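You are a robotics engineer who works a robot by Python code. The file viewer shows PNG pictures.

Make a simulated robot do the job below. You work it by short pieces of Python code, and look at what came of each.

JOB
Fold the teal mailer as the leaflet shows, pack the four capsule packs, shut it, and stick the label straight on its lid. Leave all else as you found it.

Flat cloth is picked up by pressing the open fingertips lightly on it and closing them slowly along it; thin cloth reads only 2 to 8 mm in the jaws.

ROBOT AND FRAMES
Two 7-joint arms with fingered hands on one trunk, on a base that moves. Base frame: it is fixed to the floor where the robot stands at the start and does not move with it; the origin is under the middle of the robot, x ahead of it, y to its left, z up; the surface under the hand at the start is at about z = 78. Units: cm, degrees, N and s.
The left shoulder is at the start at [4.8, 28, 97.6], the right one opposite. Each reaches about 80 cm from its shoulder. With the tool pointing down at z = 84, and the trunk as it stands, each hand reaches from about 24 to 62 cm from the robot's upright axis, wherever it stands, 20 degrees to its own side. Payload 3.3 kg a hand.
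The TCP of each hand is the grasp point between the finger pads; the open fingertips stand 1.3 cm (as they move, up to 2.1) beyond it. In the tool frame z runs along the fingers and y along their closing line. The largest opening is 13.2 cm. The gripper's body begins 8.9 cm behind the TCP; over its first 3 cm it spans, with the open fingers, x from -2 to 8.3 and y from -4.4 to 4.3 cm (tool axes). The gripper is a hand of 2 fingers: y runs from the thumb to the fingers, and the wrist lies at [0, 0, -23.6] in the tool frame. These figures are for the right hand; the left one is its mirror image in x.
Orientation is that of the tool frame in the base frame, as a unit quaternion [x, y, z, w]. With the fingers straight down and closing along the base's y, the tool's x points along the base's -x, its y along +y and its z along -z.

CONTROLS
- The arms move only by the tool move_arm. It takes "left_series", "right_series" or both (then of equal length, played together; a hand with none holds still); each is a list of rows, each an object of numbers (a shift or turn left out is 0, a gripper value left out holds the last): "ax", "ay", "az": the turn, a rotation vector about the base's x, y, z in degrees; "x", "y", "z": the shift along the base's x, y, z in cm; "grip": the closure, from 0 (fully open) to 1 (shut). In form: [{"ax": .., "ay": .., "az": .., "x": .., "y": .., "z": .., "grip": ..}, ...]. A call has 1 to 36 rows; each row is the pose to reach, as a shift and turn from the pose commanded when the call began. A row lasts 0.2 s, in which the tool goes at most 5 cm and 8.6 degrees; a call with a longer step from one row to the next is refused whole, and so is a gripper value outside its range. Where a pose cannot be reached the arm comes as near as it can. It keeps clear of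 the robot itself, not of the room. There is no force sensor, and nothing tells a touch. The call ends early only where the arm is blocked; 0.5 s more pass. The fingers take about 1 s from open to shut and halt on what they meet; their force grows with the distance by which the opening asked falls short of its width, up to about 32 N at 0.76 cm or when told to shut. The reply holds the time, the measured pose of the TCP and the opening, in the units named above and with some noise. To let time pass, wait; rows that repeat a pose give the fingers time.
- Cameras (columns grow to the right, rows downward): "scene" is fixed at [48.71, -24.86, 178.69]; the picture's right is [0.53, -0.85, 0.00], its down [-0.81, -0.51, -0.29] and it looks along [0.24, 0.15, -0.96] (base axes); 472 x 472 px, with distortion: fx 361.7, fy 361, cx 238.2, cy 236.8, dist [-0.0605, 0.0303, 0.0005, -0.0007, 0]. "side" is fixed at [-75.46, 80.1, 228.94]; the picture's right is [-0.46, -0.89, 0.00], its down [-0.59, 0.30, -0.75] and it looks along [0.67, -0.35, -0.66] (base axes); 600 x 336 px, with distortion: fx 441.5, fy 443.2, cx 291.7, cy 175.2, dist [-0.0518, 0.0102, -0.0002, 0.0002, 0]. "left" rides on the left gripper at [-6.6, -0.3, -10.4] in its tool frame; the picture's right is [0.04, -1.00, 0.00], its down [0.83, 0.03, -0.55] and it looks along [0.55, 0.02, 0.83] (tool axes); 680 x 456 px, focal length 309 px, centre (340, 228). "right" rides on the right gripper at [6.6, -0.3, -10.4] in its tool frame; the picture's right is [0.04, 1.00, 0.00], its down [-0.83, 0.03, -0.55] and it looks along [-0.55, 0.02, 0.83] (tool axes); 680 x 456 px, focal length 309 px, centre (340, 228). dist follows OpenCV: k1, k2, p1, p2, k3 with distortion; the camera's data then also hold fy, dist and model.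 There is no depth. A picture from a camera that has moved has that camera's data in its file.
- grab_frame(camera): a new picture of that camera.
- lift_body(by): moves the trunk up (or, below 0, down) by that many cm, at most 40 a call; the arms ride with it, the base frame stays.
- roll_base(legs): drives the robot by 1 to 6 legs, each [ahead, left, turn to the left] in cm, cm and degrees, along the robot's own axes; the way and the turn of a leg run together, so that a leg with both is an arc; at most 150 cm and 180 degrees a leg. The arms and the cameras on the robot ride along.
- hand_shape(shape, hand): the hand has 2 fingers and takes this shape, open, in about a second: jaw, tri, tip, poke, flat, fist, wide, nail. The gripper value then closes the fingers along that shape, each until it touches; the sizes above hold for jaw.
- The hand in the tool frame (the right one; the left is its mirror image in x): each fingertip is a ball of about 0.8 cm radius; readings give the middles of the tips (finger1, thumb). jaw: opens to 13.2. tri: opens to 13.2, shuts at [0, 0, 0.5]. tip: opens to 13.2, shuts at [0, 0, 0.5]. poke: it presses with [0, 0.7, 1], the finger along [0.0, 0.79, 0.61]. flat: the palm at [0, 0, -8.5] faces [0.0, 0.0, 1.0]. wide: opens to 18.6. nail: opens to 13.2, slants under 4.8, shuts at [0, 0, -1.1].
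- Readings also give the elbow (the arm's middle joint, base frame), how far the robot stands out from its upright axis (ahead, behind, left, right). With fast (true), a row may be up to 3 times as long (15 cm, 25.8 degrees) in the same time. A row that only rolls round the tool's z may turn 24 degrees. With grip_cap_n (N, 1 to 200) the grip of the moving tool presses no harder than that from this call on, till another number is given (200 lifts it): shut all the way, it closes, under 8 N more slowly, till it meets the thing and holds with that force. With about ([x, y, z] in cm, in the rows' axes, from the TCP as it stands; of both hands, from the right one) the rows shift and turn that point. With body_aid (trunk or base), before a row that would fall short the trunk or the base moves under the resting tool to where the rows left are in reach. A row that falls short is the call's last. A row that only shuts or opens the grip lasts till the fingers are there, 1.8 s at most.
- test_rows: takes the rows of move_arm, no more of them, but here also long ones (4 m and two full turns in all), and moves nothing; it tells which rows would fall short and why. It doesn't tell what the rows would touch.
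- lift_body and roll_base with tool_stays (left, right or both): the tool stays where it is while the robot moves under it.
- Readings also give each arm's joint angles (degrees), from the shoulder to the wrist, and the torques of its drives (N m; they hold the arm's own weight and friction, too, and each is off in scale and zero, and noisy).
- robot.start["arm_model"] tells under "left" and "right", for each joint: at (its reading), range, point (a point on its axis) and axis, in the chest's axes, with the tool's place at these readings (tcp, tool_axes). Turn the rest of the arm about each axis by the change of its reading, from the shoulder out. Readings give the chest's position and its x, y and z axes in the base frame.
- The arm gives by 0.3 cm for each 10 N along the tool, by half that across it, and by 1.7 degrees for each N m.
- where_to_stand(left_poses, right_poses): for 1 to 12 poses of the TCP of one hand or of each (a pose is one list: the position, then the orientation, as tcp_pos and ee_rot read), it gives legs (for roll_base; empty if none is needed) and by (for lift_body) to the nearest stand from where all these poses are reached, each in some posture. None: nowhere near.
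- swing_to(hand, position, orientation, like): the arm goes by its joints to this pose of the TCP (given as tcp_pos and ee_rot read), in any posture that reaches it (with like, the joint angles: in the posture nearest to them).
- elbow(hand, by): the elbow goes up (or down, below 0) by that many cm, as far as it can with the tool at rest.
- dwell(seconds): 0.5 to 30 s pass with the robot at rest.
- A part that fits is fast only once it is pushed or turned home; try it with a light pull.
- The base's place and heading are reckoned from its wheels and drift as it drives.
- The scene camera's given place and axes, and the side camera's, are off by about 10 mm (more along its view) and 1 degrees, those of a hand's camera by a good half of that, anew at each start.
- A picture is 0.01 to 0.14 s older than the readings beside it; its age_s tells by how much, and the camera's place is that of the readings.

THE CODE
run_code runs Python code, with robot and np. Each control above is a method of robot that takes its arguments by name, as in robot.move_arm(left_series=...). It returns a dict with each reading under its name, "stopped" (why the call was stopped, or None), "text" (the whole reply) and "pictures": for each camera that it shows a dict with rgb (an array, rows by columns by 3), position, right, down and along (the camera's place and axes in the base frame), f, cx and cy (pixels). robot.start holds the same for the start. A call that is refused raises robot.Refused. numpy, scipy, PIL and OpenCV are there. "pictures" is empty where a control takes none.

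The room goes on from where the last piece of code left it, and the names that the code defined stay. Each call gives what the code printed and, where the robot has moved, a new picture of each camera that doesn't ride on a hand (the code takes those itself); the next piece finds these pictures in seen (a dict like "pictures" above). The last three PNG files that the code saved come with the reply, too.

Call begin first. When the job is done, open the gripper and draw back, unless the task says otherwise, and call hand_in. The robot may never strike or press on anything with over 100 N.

Request:
begin()

```text
The code runs in /workdir/runs/start0.
clock: 0.0
left_tcp_pos: [43.68, 21.47, 96.63]
left_ee_rot: [0.001, 1.0, -0.001, -0.001]
left_opening: 13.2
left_shape: jaw
left_fingertips: [[0.0, 7.4, 0.42], [-0.02, -7.51, 0.52]]
left_joint angles: [156.1, 1.9, -140.4, 68.0, -83.0, 68.8, -138.2]
left_joint torques: [11.03, 1.03, 1.93, -4.18, -0.06, 0.1, -0.12]
left_elbow: [21.67, 27.31, 121.48]
right_tcp_pos: [38.72, -13.12, 100.38]
right_ee_rot: [0.0, 1.0, -0.001, -0.001]
right_opening: 13.17
right_shape: jaw
right_fingertips: [[-0.02, 7.33, 0.52], [-0.02, -7.44, 0.45]]
right_joint angles: [164.8, -8.9, -138.1, 68.1, -82.7, 80.9, 49.3]
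right_joint torques: [8.89, 4.47, 0.24, -3.88, 0.07, -0.02, -0.07]
right_elbow: [18.05, -21.74, 123.01]
trunk travel left (down, up): [-26.0, 50.1]
robot x, y, heading: [-0.15, 0.31, 0.2]
stands out: [52.9, 28.0, 34.6, 33.9]
chest position: [3.19, 0.04, 97.83]
chest axes: [[0.9901, -0.0001, -0.1406], [0.0, 1.0, -0.0004], [0.1406, 0.0004, 0.9901]]
at 0 s; pictures: scene, side
```

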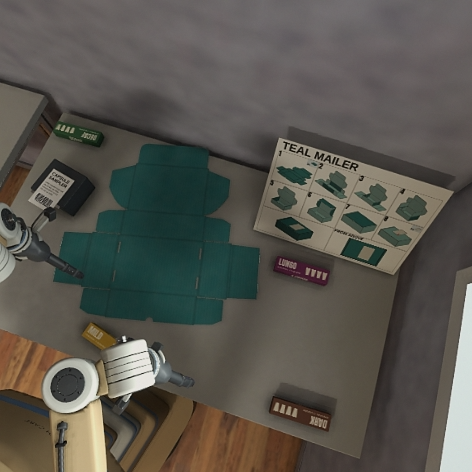

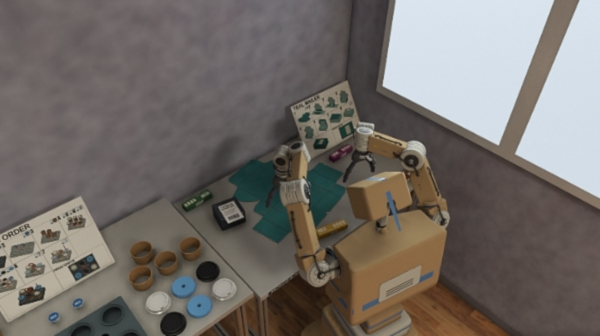

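```python
from PIL import Image
import cv2, json
print(robot.start.keys())
for k,v in robot.start.items():
    if k not in('pictures','text'): print(k, v)
def save(p,name,scale=1,crop=None):
    im=p['rgb'] if isinstance(p,dict) else p
    if crop: im=im[crop[1]:crop[3],crop[0]:crop[2]]
    if scale!=1: im=cv2.resize(im,None,fx=scale,fy=scale,interpolation=cv2.INTER_CUBIC)
    Image.fromarray(im).save(name)
s=robot.start['pictures']['scene']
print({k:v for k,v in s.items() if k!='rgb'})
save(s,'scene.png',2.5)
l=robot.grab_frame(camera='left'); r=robot.grab_frame(camera='right')
print(l['text'])
save(l['pictures']['left'],'l.png',1.5); save(r['pictures']['right'],'r.png',1.5)
print({k:v for k,v in l['pictures']['left'].items() if k!='rgb'})
```

```text
dict_keys(['stopped', 'text', 'clock', 'left_tcp_pos', 'left_ee_rot', 'left_opening', 'left_shape', 'left_fingertips', 'left_joint angles', 'left_joint torques', 'left_elbow', 'right_tcp_pos', 'right_ee_rot', 'right_opening', 'right_shape', 'right_fingertips', 'right_joint angles', 'right_joint torques', 'right_elbow', 'trunk travel left (down, up)', 'robot x, y, heading', 'stands out', 'chest position', 'chest axes', 'pictures', 'arm_model'])
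stopped None
clock 0.0
left_tcp_pos [43.68, 21.47, 96.63]
left_ee_rot [0.001, 1.0, -0.001, -0.001]
left_opening 13.2
left_shape jaw
left_fingertips [[0.0, 7.4, 0.42], [-0.02, -7.51, 0.52]]
left_joint angles [156.1, 1.9, -140.4, 68.0, -83.0, 68.8, -138.2]
left_joint torques [11.03, 1.03, 1.93, -4.18, -0.06, 0.1, -0.12]
left_elbow [21.67, 27.31, 121.48]
right_tcp_pos [38.72, -13.12, 100.38]
right_ee_rot [0.0, 1.0, -0.001, -0.001]
right_opening 13.17
right_shape jaw
right_fingertips [[-0.02, 7.33, 0.52], [-0.02, -7.44, 0.45]]
right_joint angles [164.8, -8.9, -138.1, 68.1, -82.7, 80.9, 49.3]
right_joint torques [8.89, 4.47, 0.24, -3.88, 0.07, -0.02, -0.07]
right_elbow [18.05, -21.74, 123.01]
trunk travel left (down, up) [-26.0, 50.1]
robot x, y, heading [-0.15, 0.31, 0.2]
stands out [52.9, 28.0, 34.6, 33.9]
chest position [3.19, 0.04, 97.83]
chest axes [[0.9901, -0.0001, -0.1406], [0.0, 1.0, -0.0004], [0.1406, 0.0004, 0.9901]]
arm_model {'left': {'at': [156.12, 1.91, -140.42, 68.01, -83.0, 68.77, -138.16], 'range': [[-66.0, 170.0], [-23.0, 147.0], [-147.0, 147.0], [2.0, 144.0], [-84.0, 84.0], [-115.0, 115.0], [-172.0, 172.0]], 'point': [[1.59, 21.38, 0.06], [1.59, 27.98, 0.06], [5.09, 28.27, 8.06], [15.29, 27.14, 25.9], [31.67, 16.46, 30.08], [36.4, 21.37, 28.19], [37.2, 21.38, 22.74]], 'axis': [[0.0001, -1.0, -0.0004], [-0.916, -0.0002, 0.4011], [-0.4009, -0.033, -0.9155], [0.5733, 0.7704, -0.2789], [-0.1041, -0.2691, -0.9575], [-0.7368, 0.6676, -0.1074], [-0.1449, -0.0006, 0.9895]], 'slides': [False, False, False, False, False, False, False], 'tcp': [39.83, 21.39, 4.8], 'tool_axes': [[-0.9895, 0.0006, -0.1449], [0.0005, 1.0, 0.0007], [0.1449, 0.0006, -0.9895]]}, 'right': {'at': [164.82, -8.92, -138.11, 68.07, -82.67, 80.86, 49.32], 'range': [[-66.0, 170.0], [-23.0, 147.0],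 [-147.0, 147.0], [2.0, 144.0], [-84.0, 84.0], [-115.0, 115.0], [-172.0, 172.0]], 'point': [[1.59, -21.45, 0.05], [1.59, -28.06, 0.04], [3.82, -26.71, 8.38], [10.97, -21.69, 27.01], [25.51, -8.71, 31.53], [30.92, -13.27, 31.18], [31.71, -13.28, 25.73]], 'axis': [[0.0001, -1.0, -0.0004], [0.9662, 0.0002, -0.2579], [0.2548, 0.1548, 0.9545], [-0.6749, 0.7354, 0.0609], [-0.0223, -0.1028, 0.9945], [0.6455, 0.7581, 0.0928], [0.1433, -0.0008, -0.9897]], 'slides': [False, False, False, False, False, False, False], 'tcp': [34.3, -13.29, 7.79], 'tool_axes': [[-0.9897, 0.0003, -0.1433], [0.0004, 1.0, -0.0007], [0.1433, -0.0008, -0.9897]]}}
{'position': array([ 48.71, -24.86, 178.69]), 'right': array([ 0.5331, -0.846 ,  0.    ]), 'down': array([-0.8103, -0.5106, -0.2877]), 'along': array([ 0.2434,  0.1534, -0.9577]), 'f': 361.7, 'cx': 238.2, 'cy': 236.8, 'fy': 361.0, 'dist': array([-0.0605,  0.0303,  0.0005, -0.0007,  0.    ]), 'model': 'radial', 'age_s': 0.073}
taken
{'position': array([ 50.37,  21.11, 107.05]), 'right': array([-0.0413, -0.9991, -0.0013]), 'down': array([-0.8328,  0.0337,  0.5525]), 'along': array([-0.552 ,  0.0239, -0.8336]), 'f': 309.4, 'cx': 340.0, 'cy': 228.0, 'age_s': 0.051}
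at 0 s; pictures: scene.png, l.png, r.png
```

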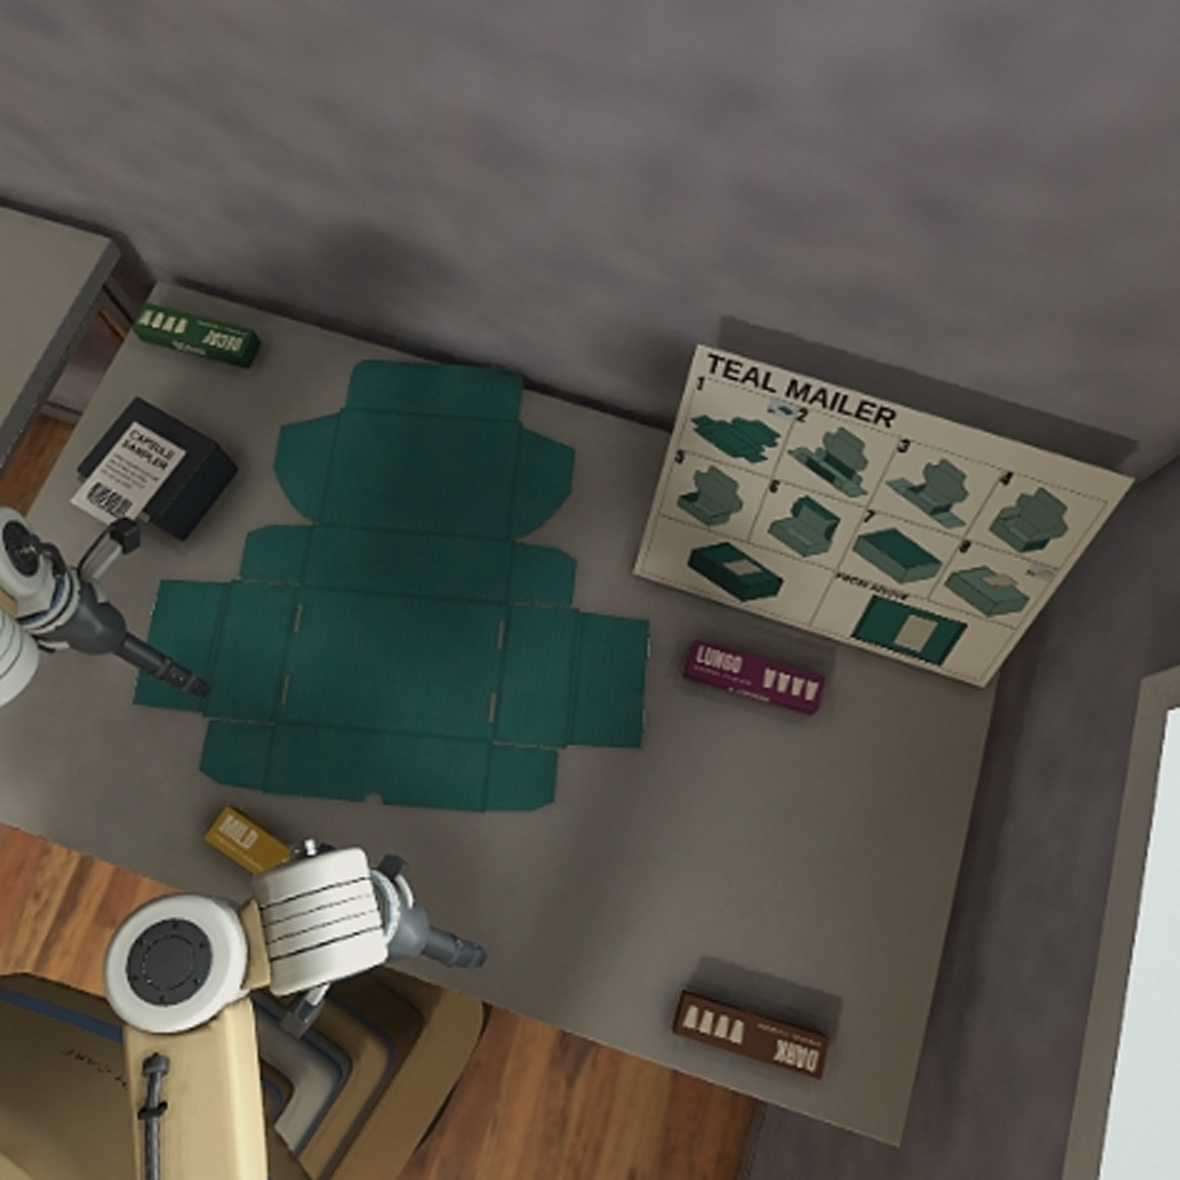

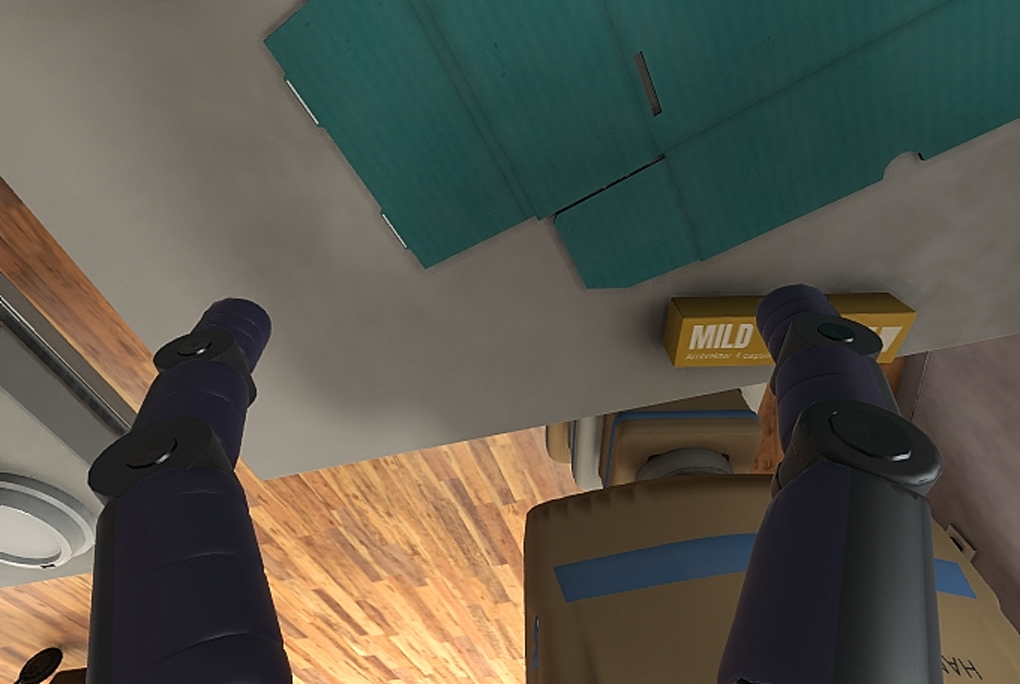

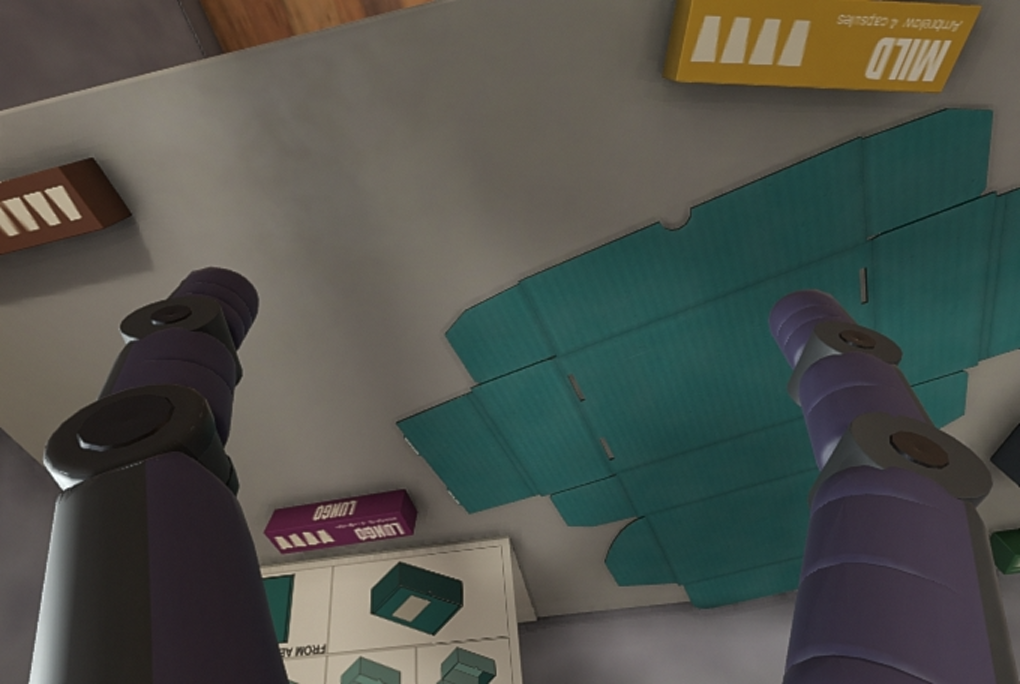

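```python
from scipy.spatial.transform import Rotation as R, Slerp
np.set_printoptions(precision=2,suppress=True,linewidth=160)
def ray(p,u,v):
    if 'dist' in p and p.get('dist') is not None:
        K=np.array([[p['f'],0,p['cx']],[0,p.get('fy',p['f']),p['cy']],[0,0,1.]])
        x,y=cv2.undistortPoints(np.array([[[u,v]]],float),K,np.array(p['dist'],float))[0,0]
    else:
        x=(u-p['cx'])/p['f']; y=(v-p['cy'])/p['f']
    d=np.array(p['along'])+x*np.array(p['right'])+y*np.array(p['down'])
    return np.array(p['position'],float), d/np.linalg.norm(d)
def unp(p,u,v,z=78.0):
    o,d=ray(p,u,v); return o+d*(z-o[2])/d[2]
def proj(p,P):
    P=np.atleast_2d(np.array(P,float))-np.array(p['position'])
    c=np.stack([P@np.array(p['right']),P@np.array(p['down']),P@np.array(p['along'])],1)
    x=c[:,0]/c[:,2]; y=c[:,1]/c[:,2]
    if 'dist' in p and p.get('dist') is not None:
        k1,k2,p1,p2,k3=p['dist']; r2=x*x+y*y; f=1+k1*r2+k2*r2*r2+k3*r2**3
        x,y=x*f+2*p1*x*y+p2*(r2+2*x*x), y*f+p1*(r2+2*y*y)+2*p2*x*y
    return np.stack([x*p['f']+p['cx'],y*p.get('fy',p['f'])+p['cy']],1)
S0=robot.start['pictures']['scene']
pts={'base fl':(278,724),'base fr':(492,741),'base br':(509,602),'base bl':(301,586),'tab corner':(900,1143),'tab far l':(160,280),'tab front':(0,825),'lid top l':(352,362),'lid top r':(522,375),'leaf bl':(635,575),'leaf br':(985,688),'leftend':(133,704),'rightend':(642,747)}
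for k,(u,v) in pts.items(): print(k,unp(S0,u/2.5,v/2.5))
save(S0,'leaf.png',5,(245,125,465,285))
```

```text
base fl [42.21 13.14 78.  ]
base fr [53.54 -8.24 78.  ]
base br [67.93 -0.9  78.  ]
base bl [56.54 20.85 78.  ]
tab corner [ 41.74 -65.35  78.  ]
tab far l [80.16 63.06 78.  ]
tab front [16.65 32.44 78.  ]
lid top l [83.68 33.71 78.  ]
lid top r [93.55 14.32 78.  ]
leaf bl [ 78.52 -11.53  78.  ]
leaf br [ 88.29 -52.38  78.  ]
leftend [35.05 28.62 78.  ]
rightend [ 61.85 -22.67  78.  ]
at 0 s; pictures: leaf.png
```

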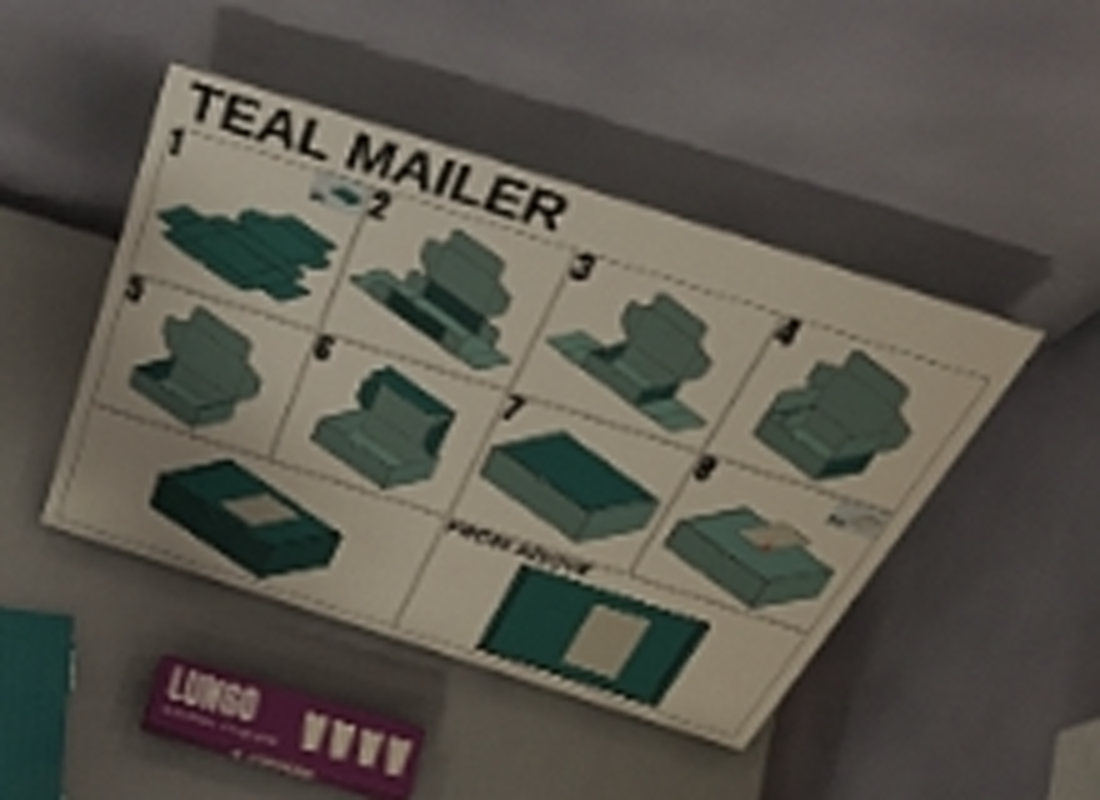

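```python
H=('left','right')
last=robot.start
cmd={h:[np.array(last[h+'_tcp_pos'],float),R.from_quat(last[h+'_ee_rot'])] for h in H}
def meas(h,r=None):
    r=r or last
    return np.array(r[h+'_tcp_pos'],float),R.from_quat(r[h+'_ee_rot'])
def sync(*hs):
    for h in (hs or H): cmd[h]=list(meas(h))
def upd(r):
    global last
    if 'left_tcp_pos' in r: last=r
    return r
def rows_for(h,poses):
    p0,R0=cmd[h]; out=[]
    for p,Q,g in poses:
        d=np.array(p)-p0; rv=np.degrees((Q*R0.inv()).as_rotvec())
        row=dict(x=float(d[0]),y=float(d[1]),z=float(d[2]),ax=float(rv[0]),ay=float(rv[1]),az=float(rv[2]))
        if g is not None: row['grip']=float(g)
        out.append(row)
    return out
def nsteps(a,b,v,w):
    return max(1,int(np.ceil(np.linalg.norm(np.array(b[0])-a[0])/v-1e-6)),int(np.ceil(np.degrees((b[1]*a[1].inv()).magnitude())/w-1e-6)))
def interp(a,b,n,g=None):
    rv=(b[1]*a[1].inv()).as_rotvec()
    return [(np.array(a[0])+(np.array(b[0])-a[0])*(i/n),R.from_rotvec(rv*i/n)*a[1],g) for i in range(1,n+1)]
def rep(hs=H):
    for h in hs:
        p,Q=meas(h); e=p-cmd[h][0]
        print(h,'at',p,'err',e,'rot err %.1f'%np.degrees((Q*cmd[h][1].inv()).magnitude()),'open',last[h+'_opening'],'j',np.round(last[h+'_joint angles']).astype(int).tolist())
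def play(seq,quiet=False,**kw):
    # seq: {hand:[(p,Q,g),...]} equal length
    n=len(next(iter(seq.values())))
    for i in range(0,n,36):
        a={h+'_series':rows_for(h,s[i:i+36]) for h,s in seq.items()}
        r=upd(robot.move_arm(**a,**kw))
        if r['stopped']:
            print('STOPPED:',r['stopped']); rep(seq.keys()); sync(*seq.keys()); return False
        for h,s in seq.items():
            e=s[i:i+36][-1]; cmd[h]=[np.array(e[0],float),e[1]]
    if not quiet: rep(seq.keys())
    return True
def path(wps,v=4,w=8):
    # wps: {hand:[(p,Q,g),...]} waypoints; None = keep
    cur={h:list(cmd[h]) for h in wps}; seq={h:[] for h in wps}
    for i in range(len(next(iter(wps.values())))):
        tg={}
        for h in wps:
            wp=tuple(wps[h][i])+(None,)*3
            tg[h]=(cur[h][0] if wp[0] is None else np.array(wp[0],float),cur[h][1] if wp[1] is None else wp[1],wp[2])
        n=max(nsteps(cur[h],tg[h],v,w) for h in wps)
        for h in wps:
            seq[h]+=interp(cur[h],tg[h],n,tg[h][2]); cur[h]=list(tg[h][:2])
    return seq
def go(h,p=None,Q=None,g=None,v=4,w=8,**kw):
    return play(path({h:[(p,Q,g)]},v,w),**kw)
def gop(h,wps,v=4,w=8,**kw): return play(path({h:wps},v,w),**kw)
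def go2(l,r,v=4,w=8,**kw): return play(path({'left':l,'right':r},v,w),**kw)
def test(h,wps):
    poses=[(np.array(w[0],float),w[1],None) for w in wps]
    r=robot.test_rows(**{h+'_series':rows_for(h,poses)}); print(r['text']); return r
def cam(c):
    return robot.grab_frame(camera=c)['pictures'][c]
DOWN=R.from_quat([0,1,0,0])
def Rz(a): return R.from_euler('z',a,degrees=True)
def Ry(a): return R.from_euler('y',a,degrees=True)
def Rx(a): return R.from_euler('x',a,degrees=True)
Q=Rz(14)*Ry(-28)*DOWN
print(Q.as_matrix())
test('right',[((66,-37,103),Q)])
```

```text
[[-0.86 -0.24  0.46]
 [-0.21  0.97  0.11]
 [-0.47  0.   -0.88]]
right hand would fall short: row 1 (row 1: joint 3, 5 at its end (1 is at the shoulder); short by 26.4 cm and 23.0 degrees; the last pose is in reach with the trunk moved by 5.0 cm; with body_aid the robot looks for a place from which the rows are in reach)
right fingertips at the last pose, as now bent (base frame): [[64.3, -29.9, 102.7], [67.9, -44.3, 102.7]]
at 0 s; pictures: scene, side
```

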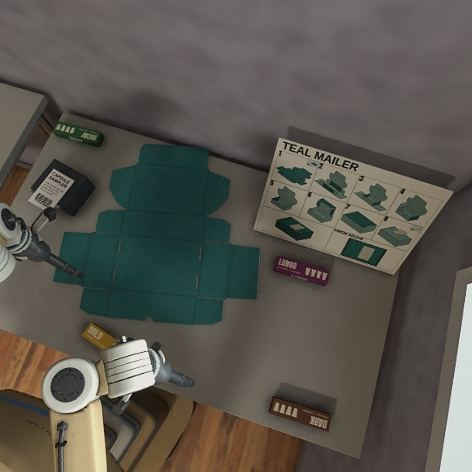

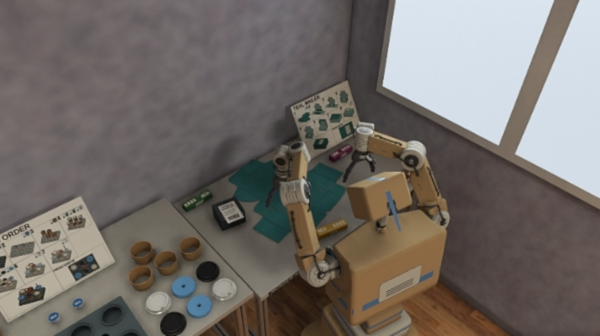

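```python
AM=robot.start['arm_model']
def fk_chest(h,q,full=False):
    m=AM[h]; Rm=np.eye(3); t=np.zeros(3); pts=[];axs=[]
    for i in range(7):
        a=np.array(m['axis'][i]); a=a/np.linalg.norm(a); p=np.array(m['point'][i])
        pts.append(Rm@p+t); axs.append(Rm@a)
        Ri=R.from_rotvec(a*np.radians(q[i]-m['at'][i])).as_matrix()
        t=Rm@(p-Ri@p)+t; Rm=Rm@Ri
    P=Rm@np.array(m['tcp'])+t; T=Rm@np.array(m['tool_axes']).T
    return (P,T,np.array(pts),np.array(axs)) if full else (P,T)
def chest(r=None):
    r=r or last
    return np.array(r['chest position']),np.array(r['chest axes']).T
def fk(h,q,ch=None):
    c,C=ch or chest(); P,T,pts,axs=fk_chest(h,q,True)
    return c+C@P,C@T,c+pts@C.T,axs@C.T
for h in H: print(fk(h,last[h+'_joint angles'])[:2])
r=upd(robot.lift_body(by=20)); print(r['text']); sync()
for h in H: print(fk(h,last[h+'_joint angles'])[:2])
test('right',[((66,-37,103),Q)])
```

```text
(array([43.29, 21.4 , 96.96]), array([[-1.,  0.,  0.],
       [ 0.,  1., -0.],
       [-0., -0., -1.]]))
(array([ 38.22, -13.25, 100.71]), array([[-1.,  0.,  0.],
       [ 0.,  1., -0.],
       [-0., -0., -1.]]))
clock: 2.9
left_tcp_pos: [43.24, 21.52, 117.71]
left_ee_rot: [0.001, 1.0, 0.001, 0.014]
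left_opening: 13.2
left_shape: jaw
left_fingertips: [[0.0, 7.4, 0.42], [-0.02, -7.51, 0.52]]
left_joint angles: [148.9, -2.7, -146.9, 60.7, -83.4, 73.6, -143.8]
left_joint torques: [11.75, 1.11, 1.52, -4.02, -0.11, 0.2, -0.14]
left_elbow: [20.42, 25.27, 140.57]
right_tcp_pos: [38.84, -13.17, 120.37]
right_ee_rot: [0.0, 1.0, -0.001, 0.0]
right_opening: 13.17
right_shape: jaw
right_fingertips: [[-0.02, 7.33, 0.52], [-0.02, -7.44, 0.45]]
right_joint angles: [158.1, -11.1, -145.5, 66.2, -69.1, 84.7, 56.8]
right_joint torques: [9.76, 4.15, 0.31, -3.77, -0.06, 0.04, -0.07]
right_elbow: [16.31, -21.26, 142.63]
trunk travel left (down, up): [-46.0, 30.1]
robot x, y, heading: [-0.15, 0.31, 0.2]
stands out: [52.0, 28.0, 34.0, 34.1]
chest position: [1.12, 0.05, 117.61]
chest axes: [[0.9994, 0.0, -0.0344], [0.0, 1.0, -0.0004], [0.0344, 0.0004, 0.9994]]
(array([ 42.86,  21.41, 117.87]), array([[-1.  ,  0.  ,  0.03],
       [ 0.  ,  1.  ,  0.  ],
       [-0.03,  0.  , -1.  ]]))
(array([ 38.41, -13.28, 120.53]), array([[-1.,  0.,  0.],
       [ 0.,  1., -0.],
       [-0., -0., -1.]]))
every row is in reach
right fingertips at the last pose, as now bent (base frame): [[64.2, -29.9, 102.7], [67.8, -44.2, 102.7]]
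at 3 s; pictures: scene, side
```

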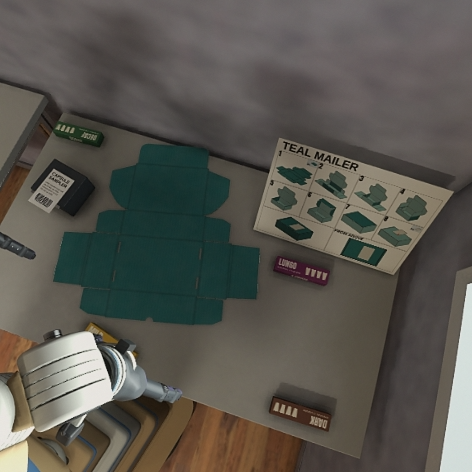

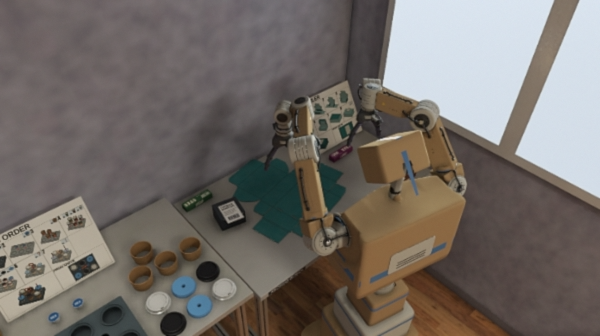

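```python
go('right',(66,-37,106),Q)
p=cam('right'); LF1=p
Image.fromarray(cv2.resize(p['rgb'][::-1,::-1].copy(),None,fx=2,fy=2,interpolation=cv2.INTER_CUBIC)).save('r.png')
```

```text
right at [ 65.88 -37.01 105.88] err [-0.12 -0.01 -0.12] rot err 0.2 open 13.17 j [115, 14, -147, 24, -46, 53, 22]
at 6 s; pictures: scene, side, r.png
```

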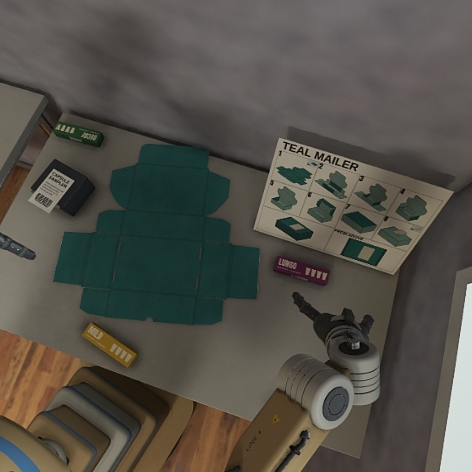

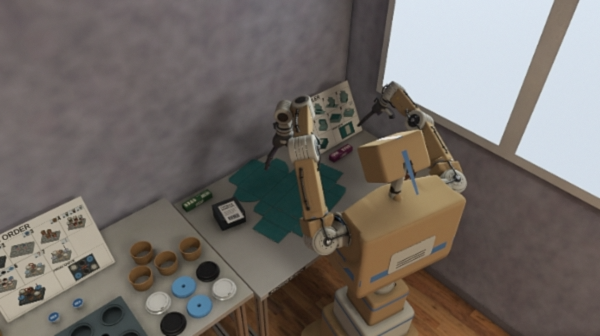

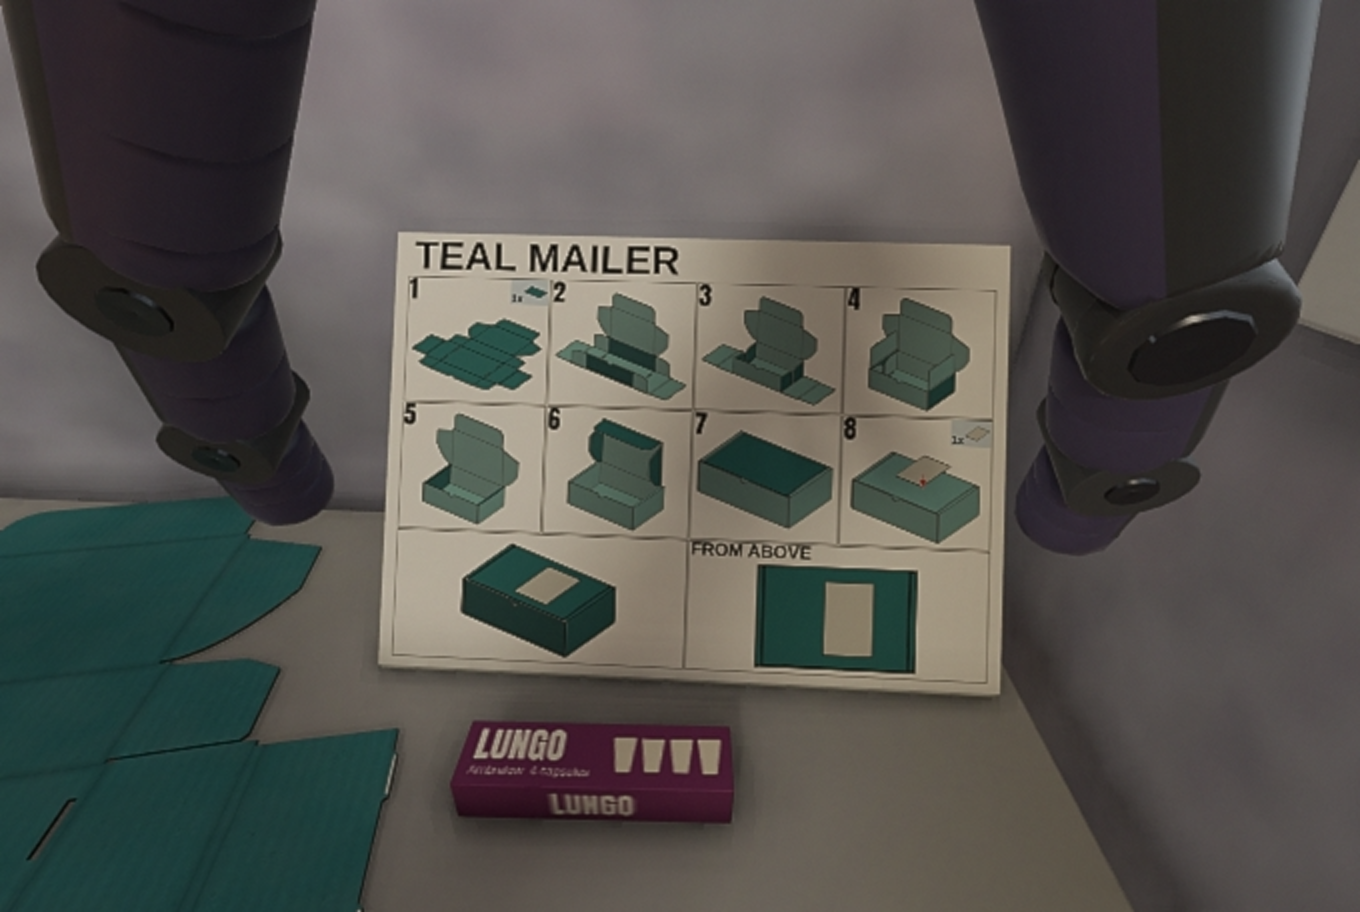

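```python
test('right',[((72,-35,100),Q)])
go('right',(72,-35,100),Q)
p=cam('right'); LF2=p
ims=[cam('right')['rgb'].astype(float) for _ in range(4)]
im=np.mean(ims,0).astype(np.uint8)[::-1,::-1].copy()
save(im,'r.png',1.5)
save(im,'r1.png',4,(140,60,560,260))
save(im,'r2.png',4,(140,200,560,400))
```

```text
right hand would fall short: row 1 (row 1: joint 3 at its end (1 is at the shoulder); short by 8.7 cm and 0.0 degrees; no clear posture reaches the last pose from here; it does with the base 10.0 cm ahead and 0.0 to the left; it does with the tool turned by [7.0, -29.0, 0.0] degrees about the base axes; with body_aid the robot looks for a place from which the rows are in reach)
right fingertips at the last pose, as now bent (base frame): [[70.2, -27.9, 99.7], [73.8, -42.2, 99.7]]
right at [ 65.7  -36.8  106.08] err [-6.3  -1.8   6.08] rot err 0.3 open 13.17 j [116, 15, -144, 27, -49, 50, 19]
at 7 s; pictures: scene, side, r.png, r1.png, r2.png
```

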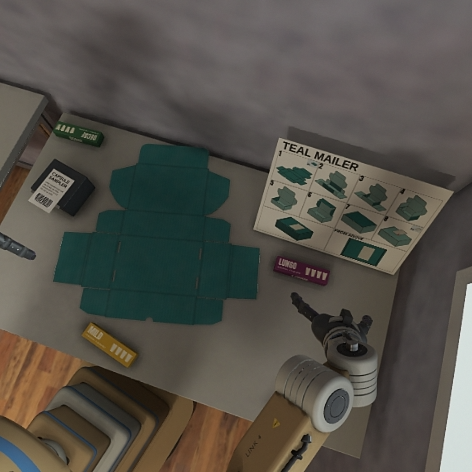

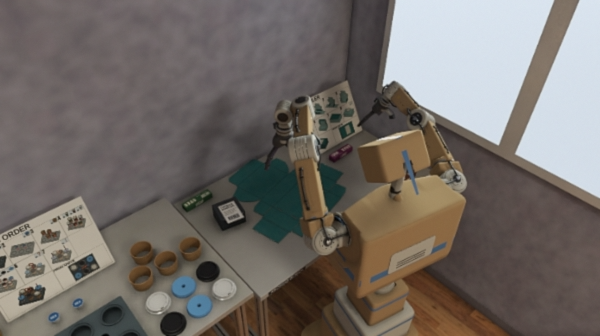

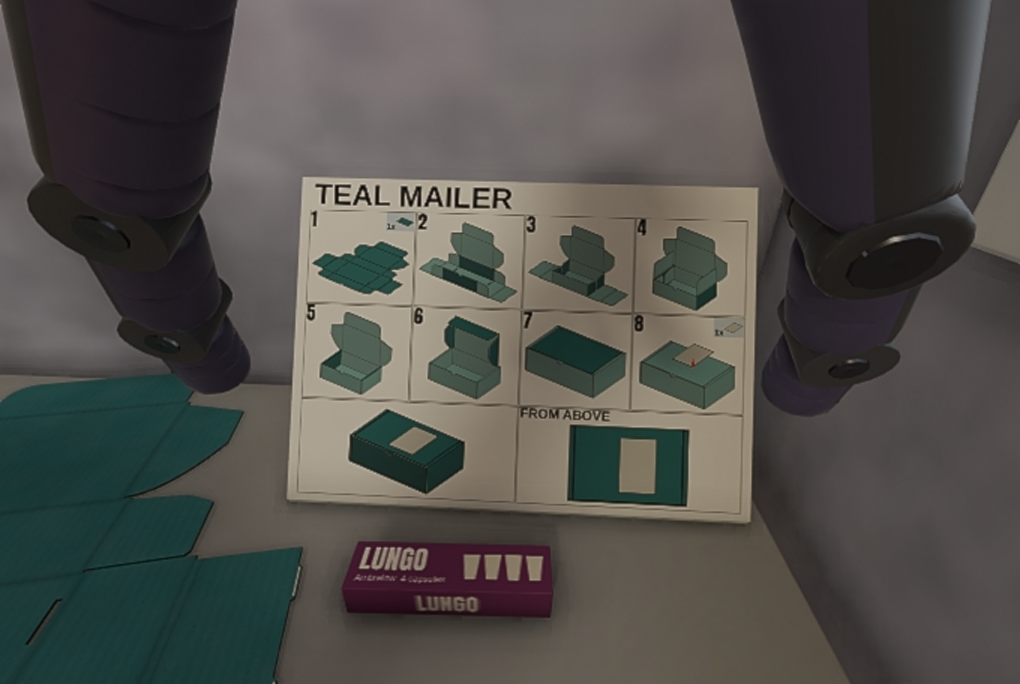

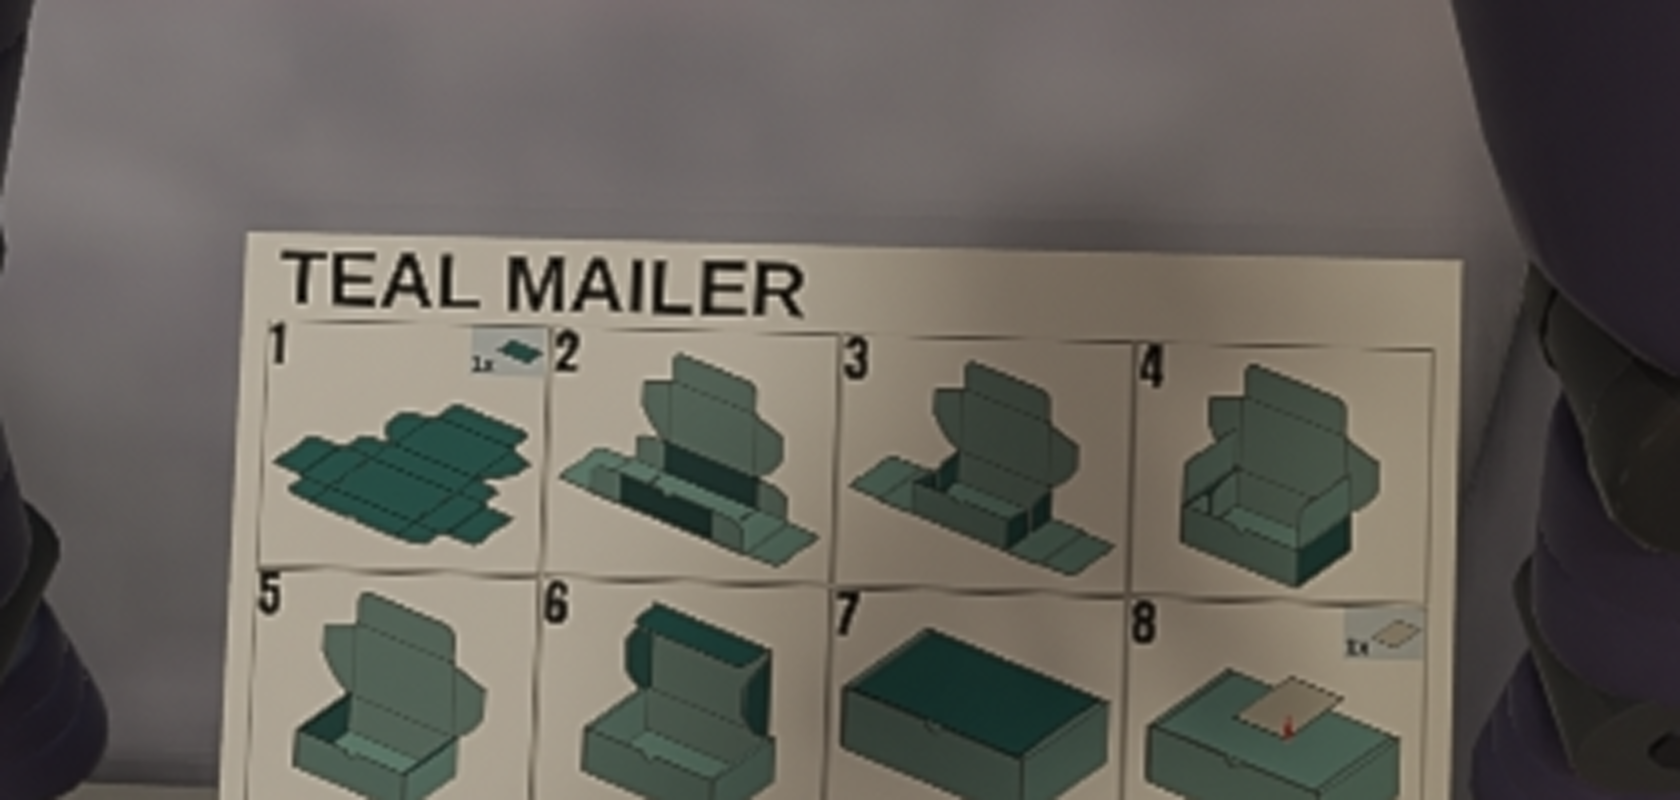

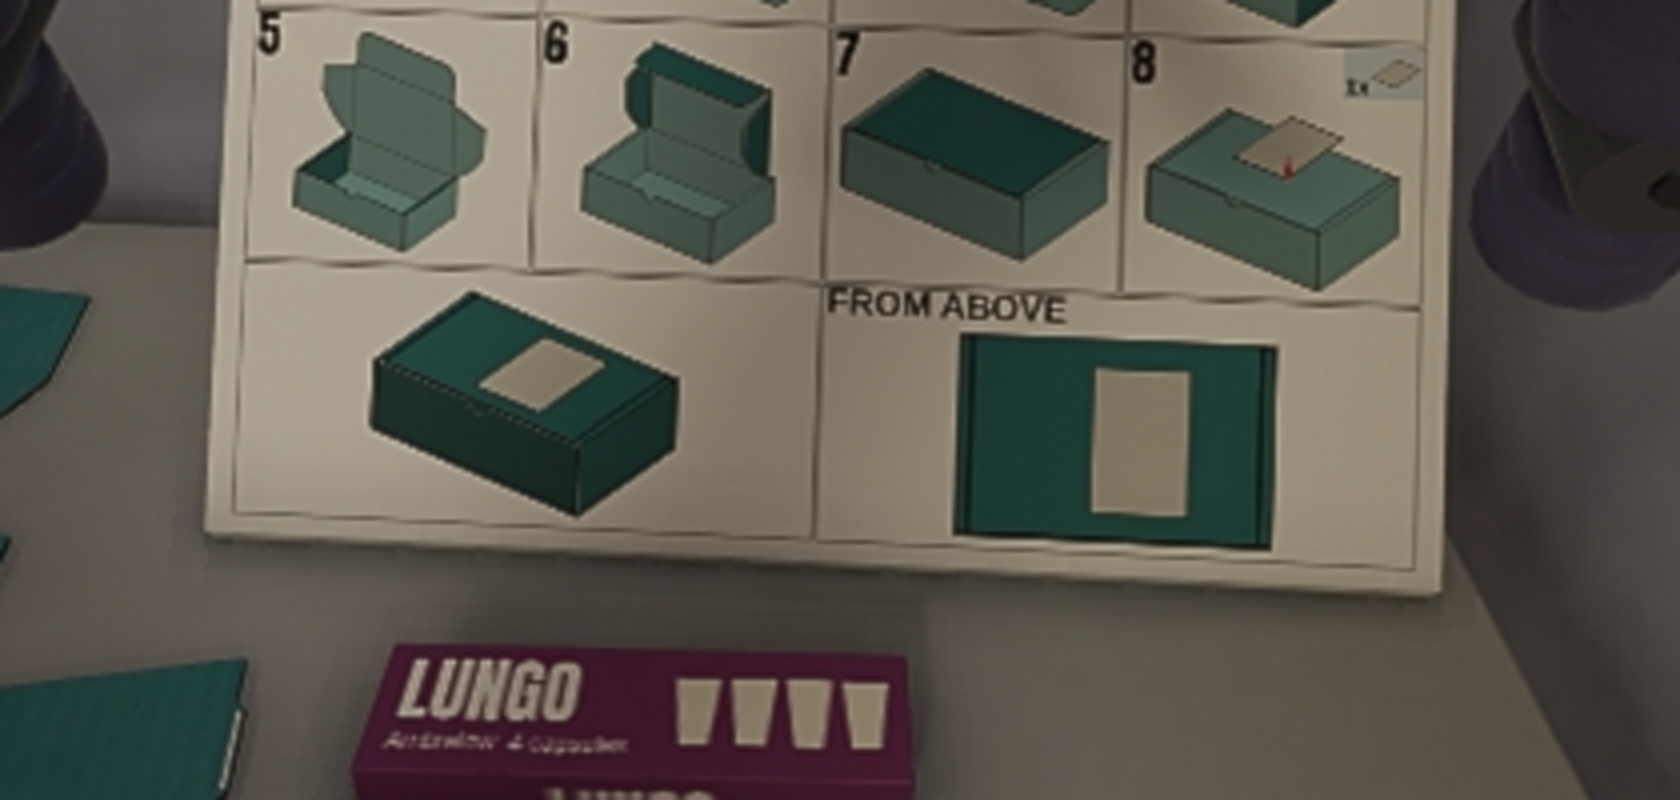

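```python
print(last['text']); print(last.keys())
sync()
def ik(h,P,Q,q0,ch=None,iters=150,qref=None):
    c,C=ch or chest(); Pc=C.T@(np.array(P)-c); Tc=C.T@Q.as_matrix()
    lo,hi=np.array(AM[h]['range']).T; q=np.clip(np.array(q0,float),lo,hi)
    for it in range(iters):
        p,T,pts,axs=fk_chest(h,q,True)
        e=np.r_[Pc-p,20*R.from_matrix(Tc@T.T).as_rotvec()]
        if np.linalg.norm(e)<0.05 and (qref is None or it>25): break
        J=np.vstack([np.cross(axs,p-pts).T,20*axs.T])
        free=np.ones(7,bool)
        for _ in range(3):
            Jf=J*free
            Ji=Jf.T@np.linalg.inv(Jf@Jf.T+1.0*np.eye(6))
            dq=Ji@e
            if qref is not None and it<25: dq+= (np.eye(7)-np.linalg.pinv(Jf)@Jf)@(np.radians(qref-q)*free)*0.3
            dq=np.degrees(dq); bad=((q>=hi-1e-6)&(dq>0))|((q<=lo+1e-6)&(dq<0))
            if not (bad&free).any(): break
            free&=~bad
        dq*=min(1,20/max(1e-9,np.abs(dq).max())); q=np.clip(q+dq,lo,hi)
    return q,np.linalg.norm(e)
rng=np.random.default_rng(0)
def iks(h,P,Q,n=12,ch=None):
    lo,hi=np.array(AM[h]['range']).T; out=[]
    for i in range(n):
        q,e=ik(h,P,Q,lo+(hi-lo)*rng.uniform(.1,.9,7),ch,qref=(lo+hi)/2)
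        if e<0.2:
            m=np.min(np.minimum(q-lo,hi-q)); out.append((m,q,fk(h,q,ch)[2][3]))
    out.sort(key=lambda a:-a[0]); return out
import time; t=time.time()
for P in [(45,-10,84),(55,-5,84),(35,-15,84)]:
    for m,q,el in iks('right',P,DOWN)[:6]: print(P,round(m),np.round(q),el)
print(time.time()-t)
```

```text
clock: 6.7
left_tcp_pos: [43.32, 21.33, 117.86]
left_ee_rot: [0.001, 1.0, 0.002, 0.014]
left_opening: 13.2
left_shape: jaw
left_fingertips: [[0.0, 7.4, 0.42], [-0.02, -7.51, 0.52]]
left_joint angles: [148.9, -2.5, -146.4, 60.8, -84.1, 73.1, -144.1]
left_joint torques: [11.17, 1.46, 1.43, -4.5, 0.02, 0.15, -0.09]
left_elbow: [20.52, 25.27, 141.07]
right_tcp_pos: [65.7, -36.8, 106.08]
right_ee_rot: [-0.119, 0.963, 0.031, 0.242]
right_opening: 13.17
right_shape: jaw
right_fingertips: [[-0.02, 7.33, 0.52], [-0.02, -7.44, 0.45]]
right_joint angles: [115.8, 15.4, -143.5, 26.8, -49.2, 50.0, 19.3]
right_joint torques: [15.21, -1.77, 1.22, -3.52, 0.77, -0.09, -0.06]
right_elbow: [29.66, -34.27, 127.57]
right hand out of reach, approached as far as the arm can: row 1 (row 1: joint 3 at its end (1 is at the shoulder); short by 3.0 cm and 0.0 degrees)
right joints allow a turn about the tool's z of: [160.0, -190.0]
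trunk travel left (down, up): [-46.0, 30.1]
robot x, y, heading: [-0.15, 0.31, 0.2]
stands out: [68.9, 28.0, 33.9, 45.3]
chest position: [1.08, -0.19, 117.7]
chest axes: [[0.9994, 0.0, -0.0347], [0.0, 1.0, 0.0008], [0.0347, -0.0008, 0.9994]]
dict_keys(['stopped', 'text', 'clock', 'left_tcp_pos', 'left_ee_rot', 'left_opening', 'left_shape', 'left_fingertips', 'left_joint angles', 'left_joint torques', 'left_elbow', 'right_tcp_pos', 'right_ee_rot', 'right_opening', 'right_shape', 'right_fingertips', 'right_joint angles', 'right_joint torques', 'right_elbow', 'right hand out of reach, approached as far as the arm can', "right joints allow a turn about the tool's z of", 'trunk travel left (down, up)', 'robot x, y, heading', 'stands out', 'chest position', 'chest axes', 'pictures'])
(45, -10, 84) 0 [ 90.  -1. -96.  56. -84.   2.  57.] [ 31.71 -24.88 116.66]
(35, -15, 84) 0 [ 91.  18. -96. 104. -84.  -2.  86.] [ 31.24 -34.49 116.89]
(35, -15, 84) 0 [ 91.  18. -96. 104. -84.  -2.  86.] [ 31.24 -34.49 116.89]
(35, -15, 84) 0 [ 91.  18. -96. 104. -84.  -2.  86.] [ 31.24 -34.49 116.89]
(35, -15, 84) 0 [ 91.  18. -96. 104. -84.  -2.  86.] [ 31.24 -34.49 116.89]
2.7627294063568115
at 7 s; pictures: none, as the robot has not moved
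```

```python
def play(seq,quiet=False,**kw):
    n=len(next(iter(seq.values())))
    for i in range(0,n,36):
        a={h+'_series':rows_for(h,s[i:i+36]) for h,s in seq.items()}
        r=upd(robot.move_arm(**a,**kw))
        known=('left_','right_','clock','stopped','text','trunk travel','robot x','stands out','chest','pictures','left joints allow','right joints allow')
        odd={k:r[k] for k in r if not k.startswith(known)}
        if odd: print('ODD:',odd)
        if r['stopped'] or any(('reach' in k or 'block' in k) for k in odd):
            print('STOPPED:',r['stopped']); rep(seq.keys()); sync(*seq.keys()); return False
        for h,s in seq.items():
            e=s[i:i+36][-1]; cmd[h]=[np.array(e[0],float),e[1]]
    if not quiet: rep(seq.keys())
    return True
for h in H:
    P,T,pts,axs=fk_chest(h,np.zeros(7),True); print(P);print(T);print(np.c_[pts,axs])
def chz(z):
    return np.array([1.,0,z]),np.eye(3)
t=time.time()
for cz in (108,118,128,138):
    print('chest',cz)
    for x in (60,50,40,30):
        row=[]
        for y in (20,10,0,-10,-20,-30,-40):
            s=iks('right',(x,y,82),DOWN,3,chz(cz))
            row.append('%3d'%s[0][0] if s else '  .')
        print(x,' '.join(row))
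print(time.time()-t)
```

```text
[  1.89  28.01 -79.57]
[[-0.  1.  0.]
 [ 1.  0.  0.]
 [ 0.  0. -1.]]
[[  1.59  21.38   0.06   0.    -1.    -0.  ]
 [  1.59  27.98   0.06   1.     0.     0.  ]
 [  1.63  27.99  -8.67  -0.    -0.     1.  ]
 [  4.54  27.99 -29.05   0.    -1.    -0.  ]
 [  1.79  28.   -48.85   1.     0.     0.  ]
 [  1.81  28.01 -55.93   0.    -1.    -0.  ]
 [  1.83  28.01 -61.43  -0.    -0.     1.  ]]
[  1.9  -28.02 -79.59]
[[-0.  1.  0.]
 [ 1.  0.  0.]
 [ 0.  0. -1.]]
[[  1.59 -21.45   0.05   0.    -1.    -0.  ]
 [  1.59 -28.06   0.05  -1.    -0.    -0.  ]
 [  1.62 -28.06  -8.68   0.     0.    -1.  ]
 [  4.53 -28.05 -29.05   0.    -1.    -0.  ]
 [  1.77 -28.05 -48.87  -1.    -0.    -0.  ]
 [  1.8  -28.04 -55.95   0.    -1.    -0.  ]
 [  1.82 -28.04 -61.46   0.     0.    -1.  ]]
chest 108
60   .   .   .   .   .   .   .
50   .   .   .   7   0   9   0
40   .   .   .   0   .   0   0
30   .   .   0   0   0   0   2
chest 118
60   .   .   .   .   .   .   .
50   .   .   .   1   0   0   0
40   .   .   0   0   0   0   0
30   .   .   0   0   .   .  11
chest 128
60   .   .   .   .   .   .   .
50   .   .   .   9  21  19  14
40   .   .   2  10   8   8   3
30   .   .   6  14   4   4   0
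chest 138
60   .   .   .   .   .   .   .
50   .   .   .   .   .   .   .
40   .   .   .  17  18  16  18
30   .   .  10   8   6  23  18
24.660613775253296
at 7 s; pictures: none, as the robot has not moved
```

```python
go('right',(45,-22,106),DOWN)
go('left',(45,22,106),DOWN)
r=upd(robot.lift_body(by=10)); sync()
print(r['text'])
```

```text
right at [ 44.84 -22.   106.02] err [-0.16  0.    0.02] rot err 0.1 open 13.17 j [135, 12, -129, 79, -73, 46, 58]
left at [ 45.05  21.98 106.1 ] err [ 0.05 -0.02  0.1 ] rot err 0.5 open 13.2 j [137, 12, -132, 79, -70, 48, -120]
clock: 12.2
left_tcp_pos: [45.02, 22.24, 115.74]
left_ee_rot: [0.0, 1.0, -0.001, 0.003]
left_opening: 13.2
left_shape: jaw
left_fingertips: [[0.0, 7.4, 0.42], [-0.02, -7.51, 0.52]]
left_joint angles: [133.9, 12.2, -129.7, 77.8, -72.3, 46.7, -122.1]
left_joint torques: [13.3, -0.22, 4.0, -3.15, -0.12, 0.26, -0.13]
left_elbow: [24.54, 32.07, 146.46]
right_tcp_pos: [44.84, -22.03, 115.86]
right_ee_rot: [0.0, 1.0, 0.0, 0.0]
right_opening: 13.17
right_shape: jaw
right_fingertips: [[-0.02, 7.33, 0.52], [-0.02, -7.44, 0.45]]
right_joint angles: [129.2, 13.6, -120.0, 73.2, -83.9, 40.9, 51.8]
right_joint torques: [13.25, 0.87, 3.78, -2.04, -0.06, 0.06, -0.06]
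right_elbow: [25.44, -32.31, 144.8]
trunk travel left (down, up): [-56.0, 20.1]
robot x, y, heading: [-0.15, 0.31, 0.2]
stands out: [54.0, 28.0, 39.5, 40.0]
chest position: [0.82, -0.09, 127.76]
chest axes: [[0.9999, 0.0, -0.0137], [0.0, 1.0, 0.0], [0.0137, 0.0, 0.9999]]
at 12 s; pictures: scene, side
```

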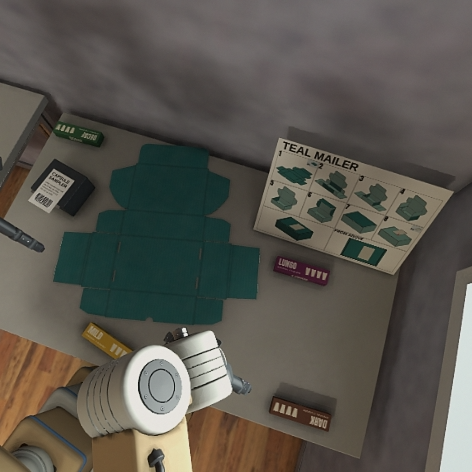

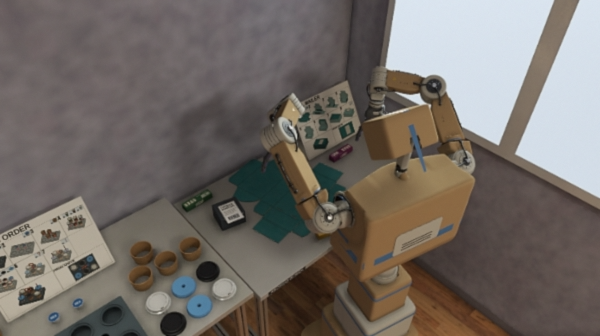

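```python
r=upd(robot.roll_base(legs=[[0,0,14.2],[0,-7.5,0]])); sync()
print(r['text'])
```

```text
clock: 14.6
left_tcp_pos: [39.71, 25.43, 115.84]
left_ee_rot: [-0.127, 0.992, 0.0, 0.002]
left_opening: 13.2
left_shape: jaw
left_fingertips: [[0.0, 7.4, 0.42], [-0.02, -7.51, 0.52]]
left_joint angles: [134.0, 12.2, -129.7, 77.8, -72.3, 46.8, -122.1]
left_joint torques: [12.79, -0.39, 3.6, -3.35, -0.11, 0.1, -0.12]
left_elbow: [17.58, 30.05, 146.17]
right_tcp_pos: [50.81, -17.24, 115.83]
right_ee_rot: [-0.129, 0.992, 0.001, 0.001]
right_opening: 13.17
right_shape: jaw
right_fingertips: [[-0.02, 7.33, 0.52], [-0.02, -7.44, 0.45]]
right_joint angles: [129.3, 13.7, -119.9, 73.4, -83.9, 40.9, 51.8]
right_joint torques: [12.81, 0.17, 3.62, -2.4, 0.1, -0.01, -0.03]
right_elbow: [34.9, -31.88, 144.67]
trunk travel left (down, up): [-56.0, 20.1]
robot x, y, heading: [1.92, -7.18, 15.0]
stands out: [54.0, 29.0, 39.3, 40.2]
chest position: [2.62, -7.12, 127.82]
chest axes: [[0.9671, 0.2539, -0.0134], [-0.2539, 0.9672, 0.0013], [0.0133, 0.0021, 0.9999]]
at 15 s; pictures: scene, side
```

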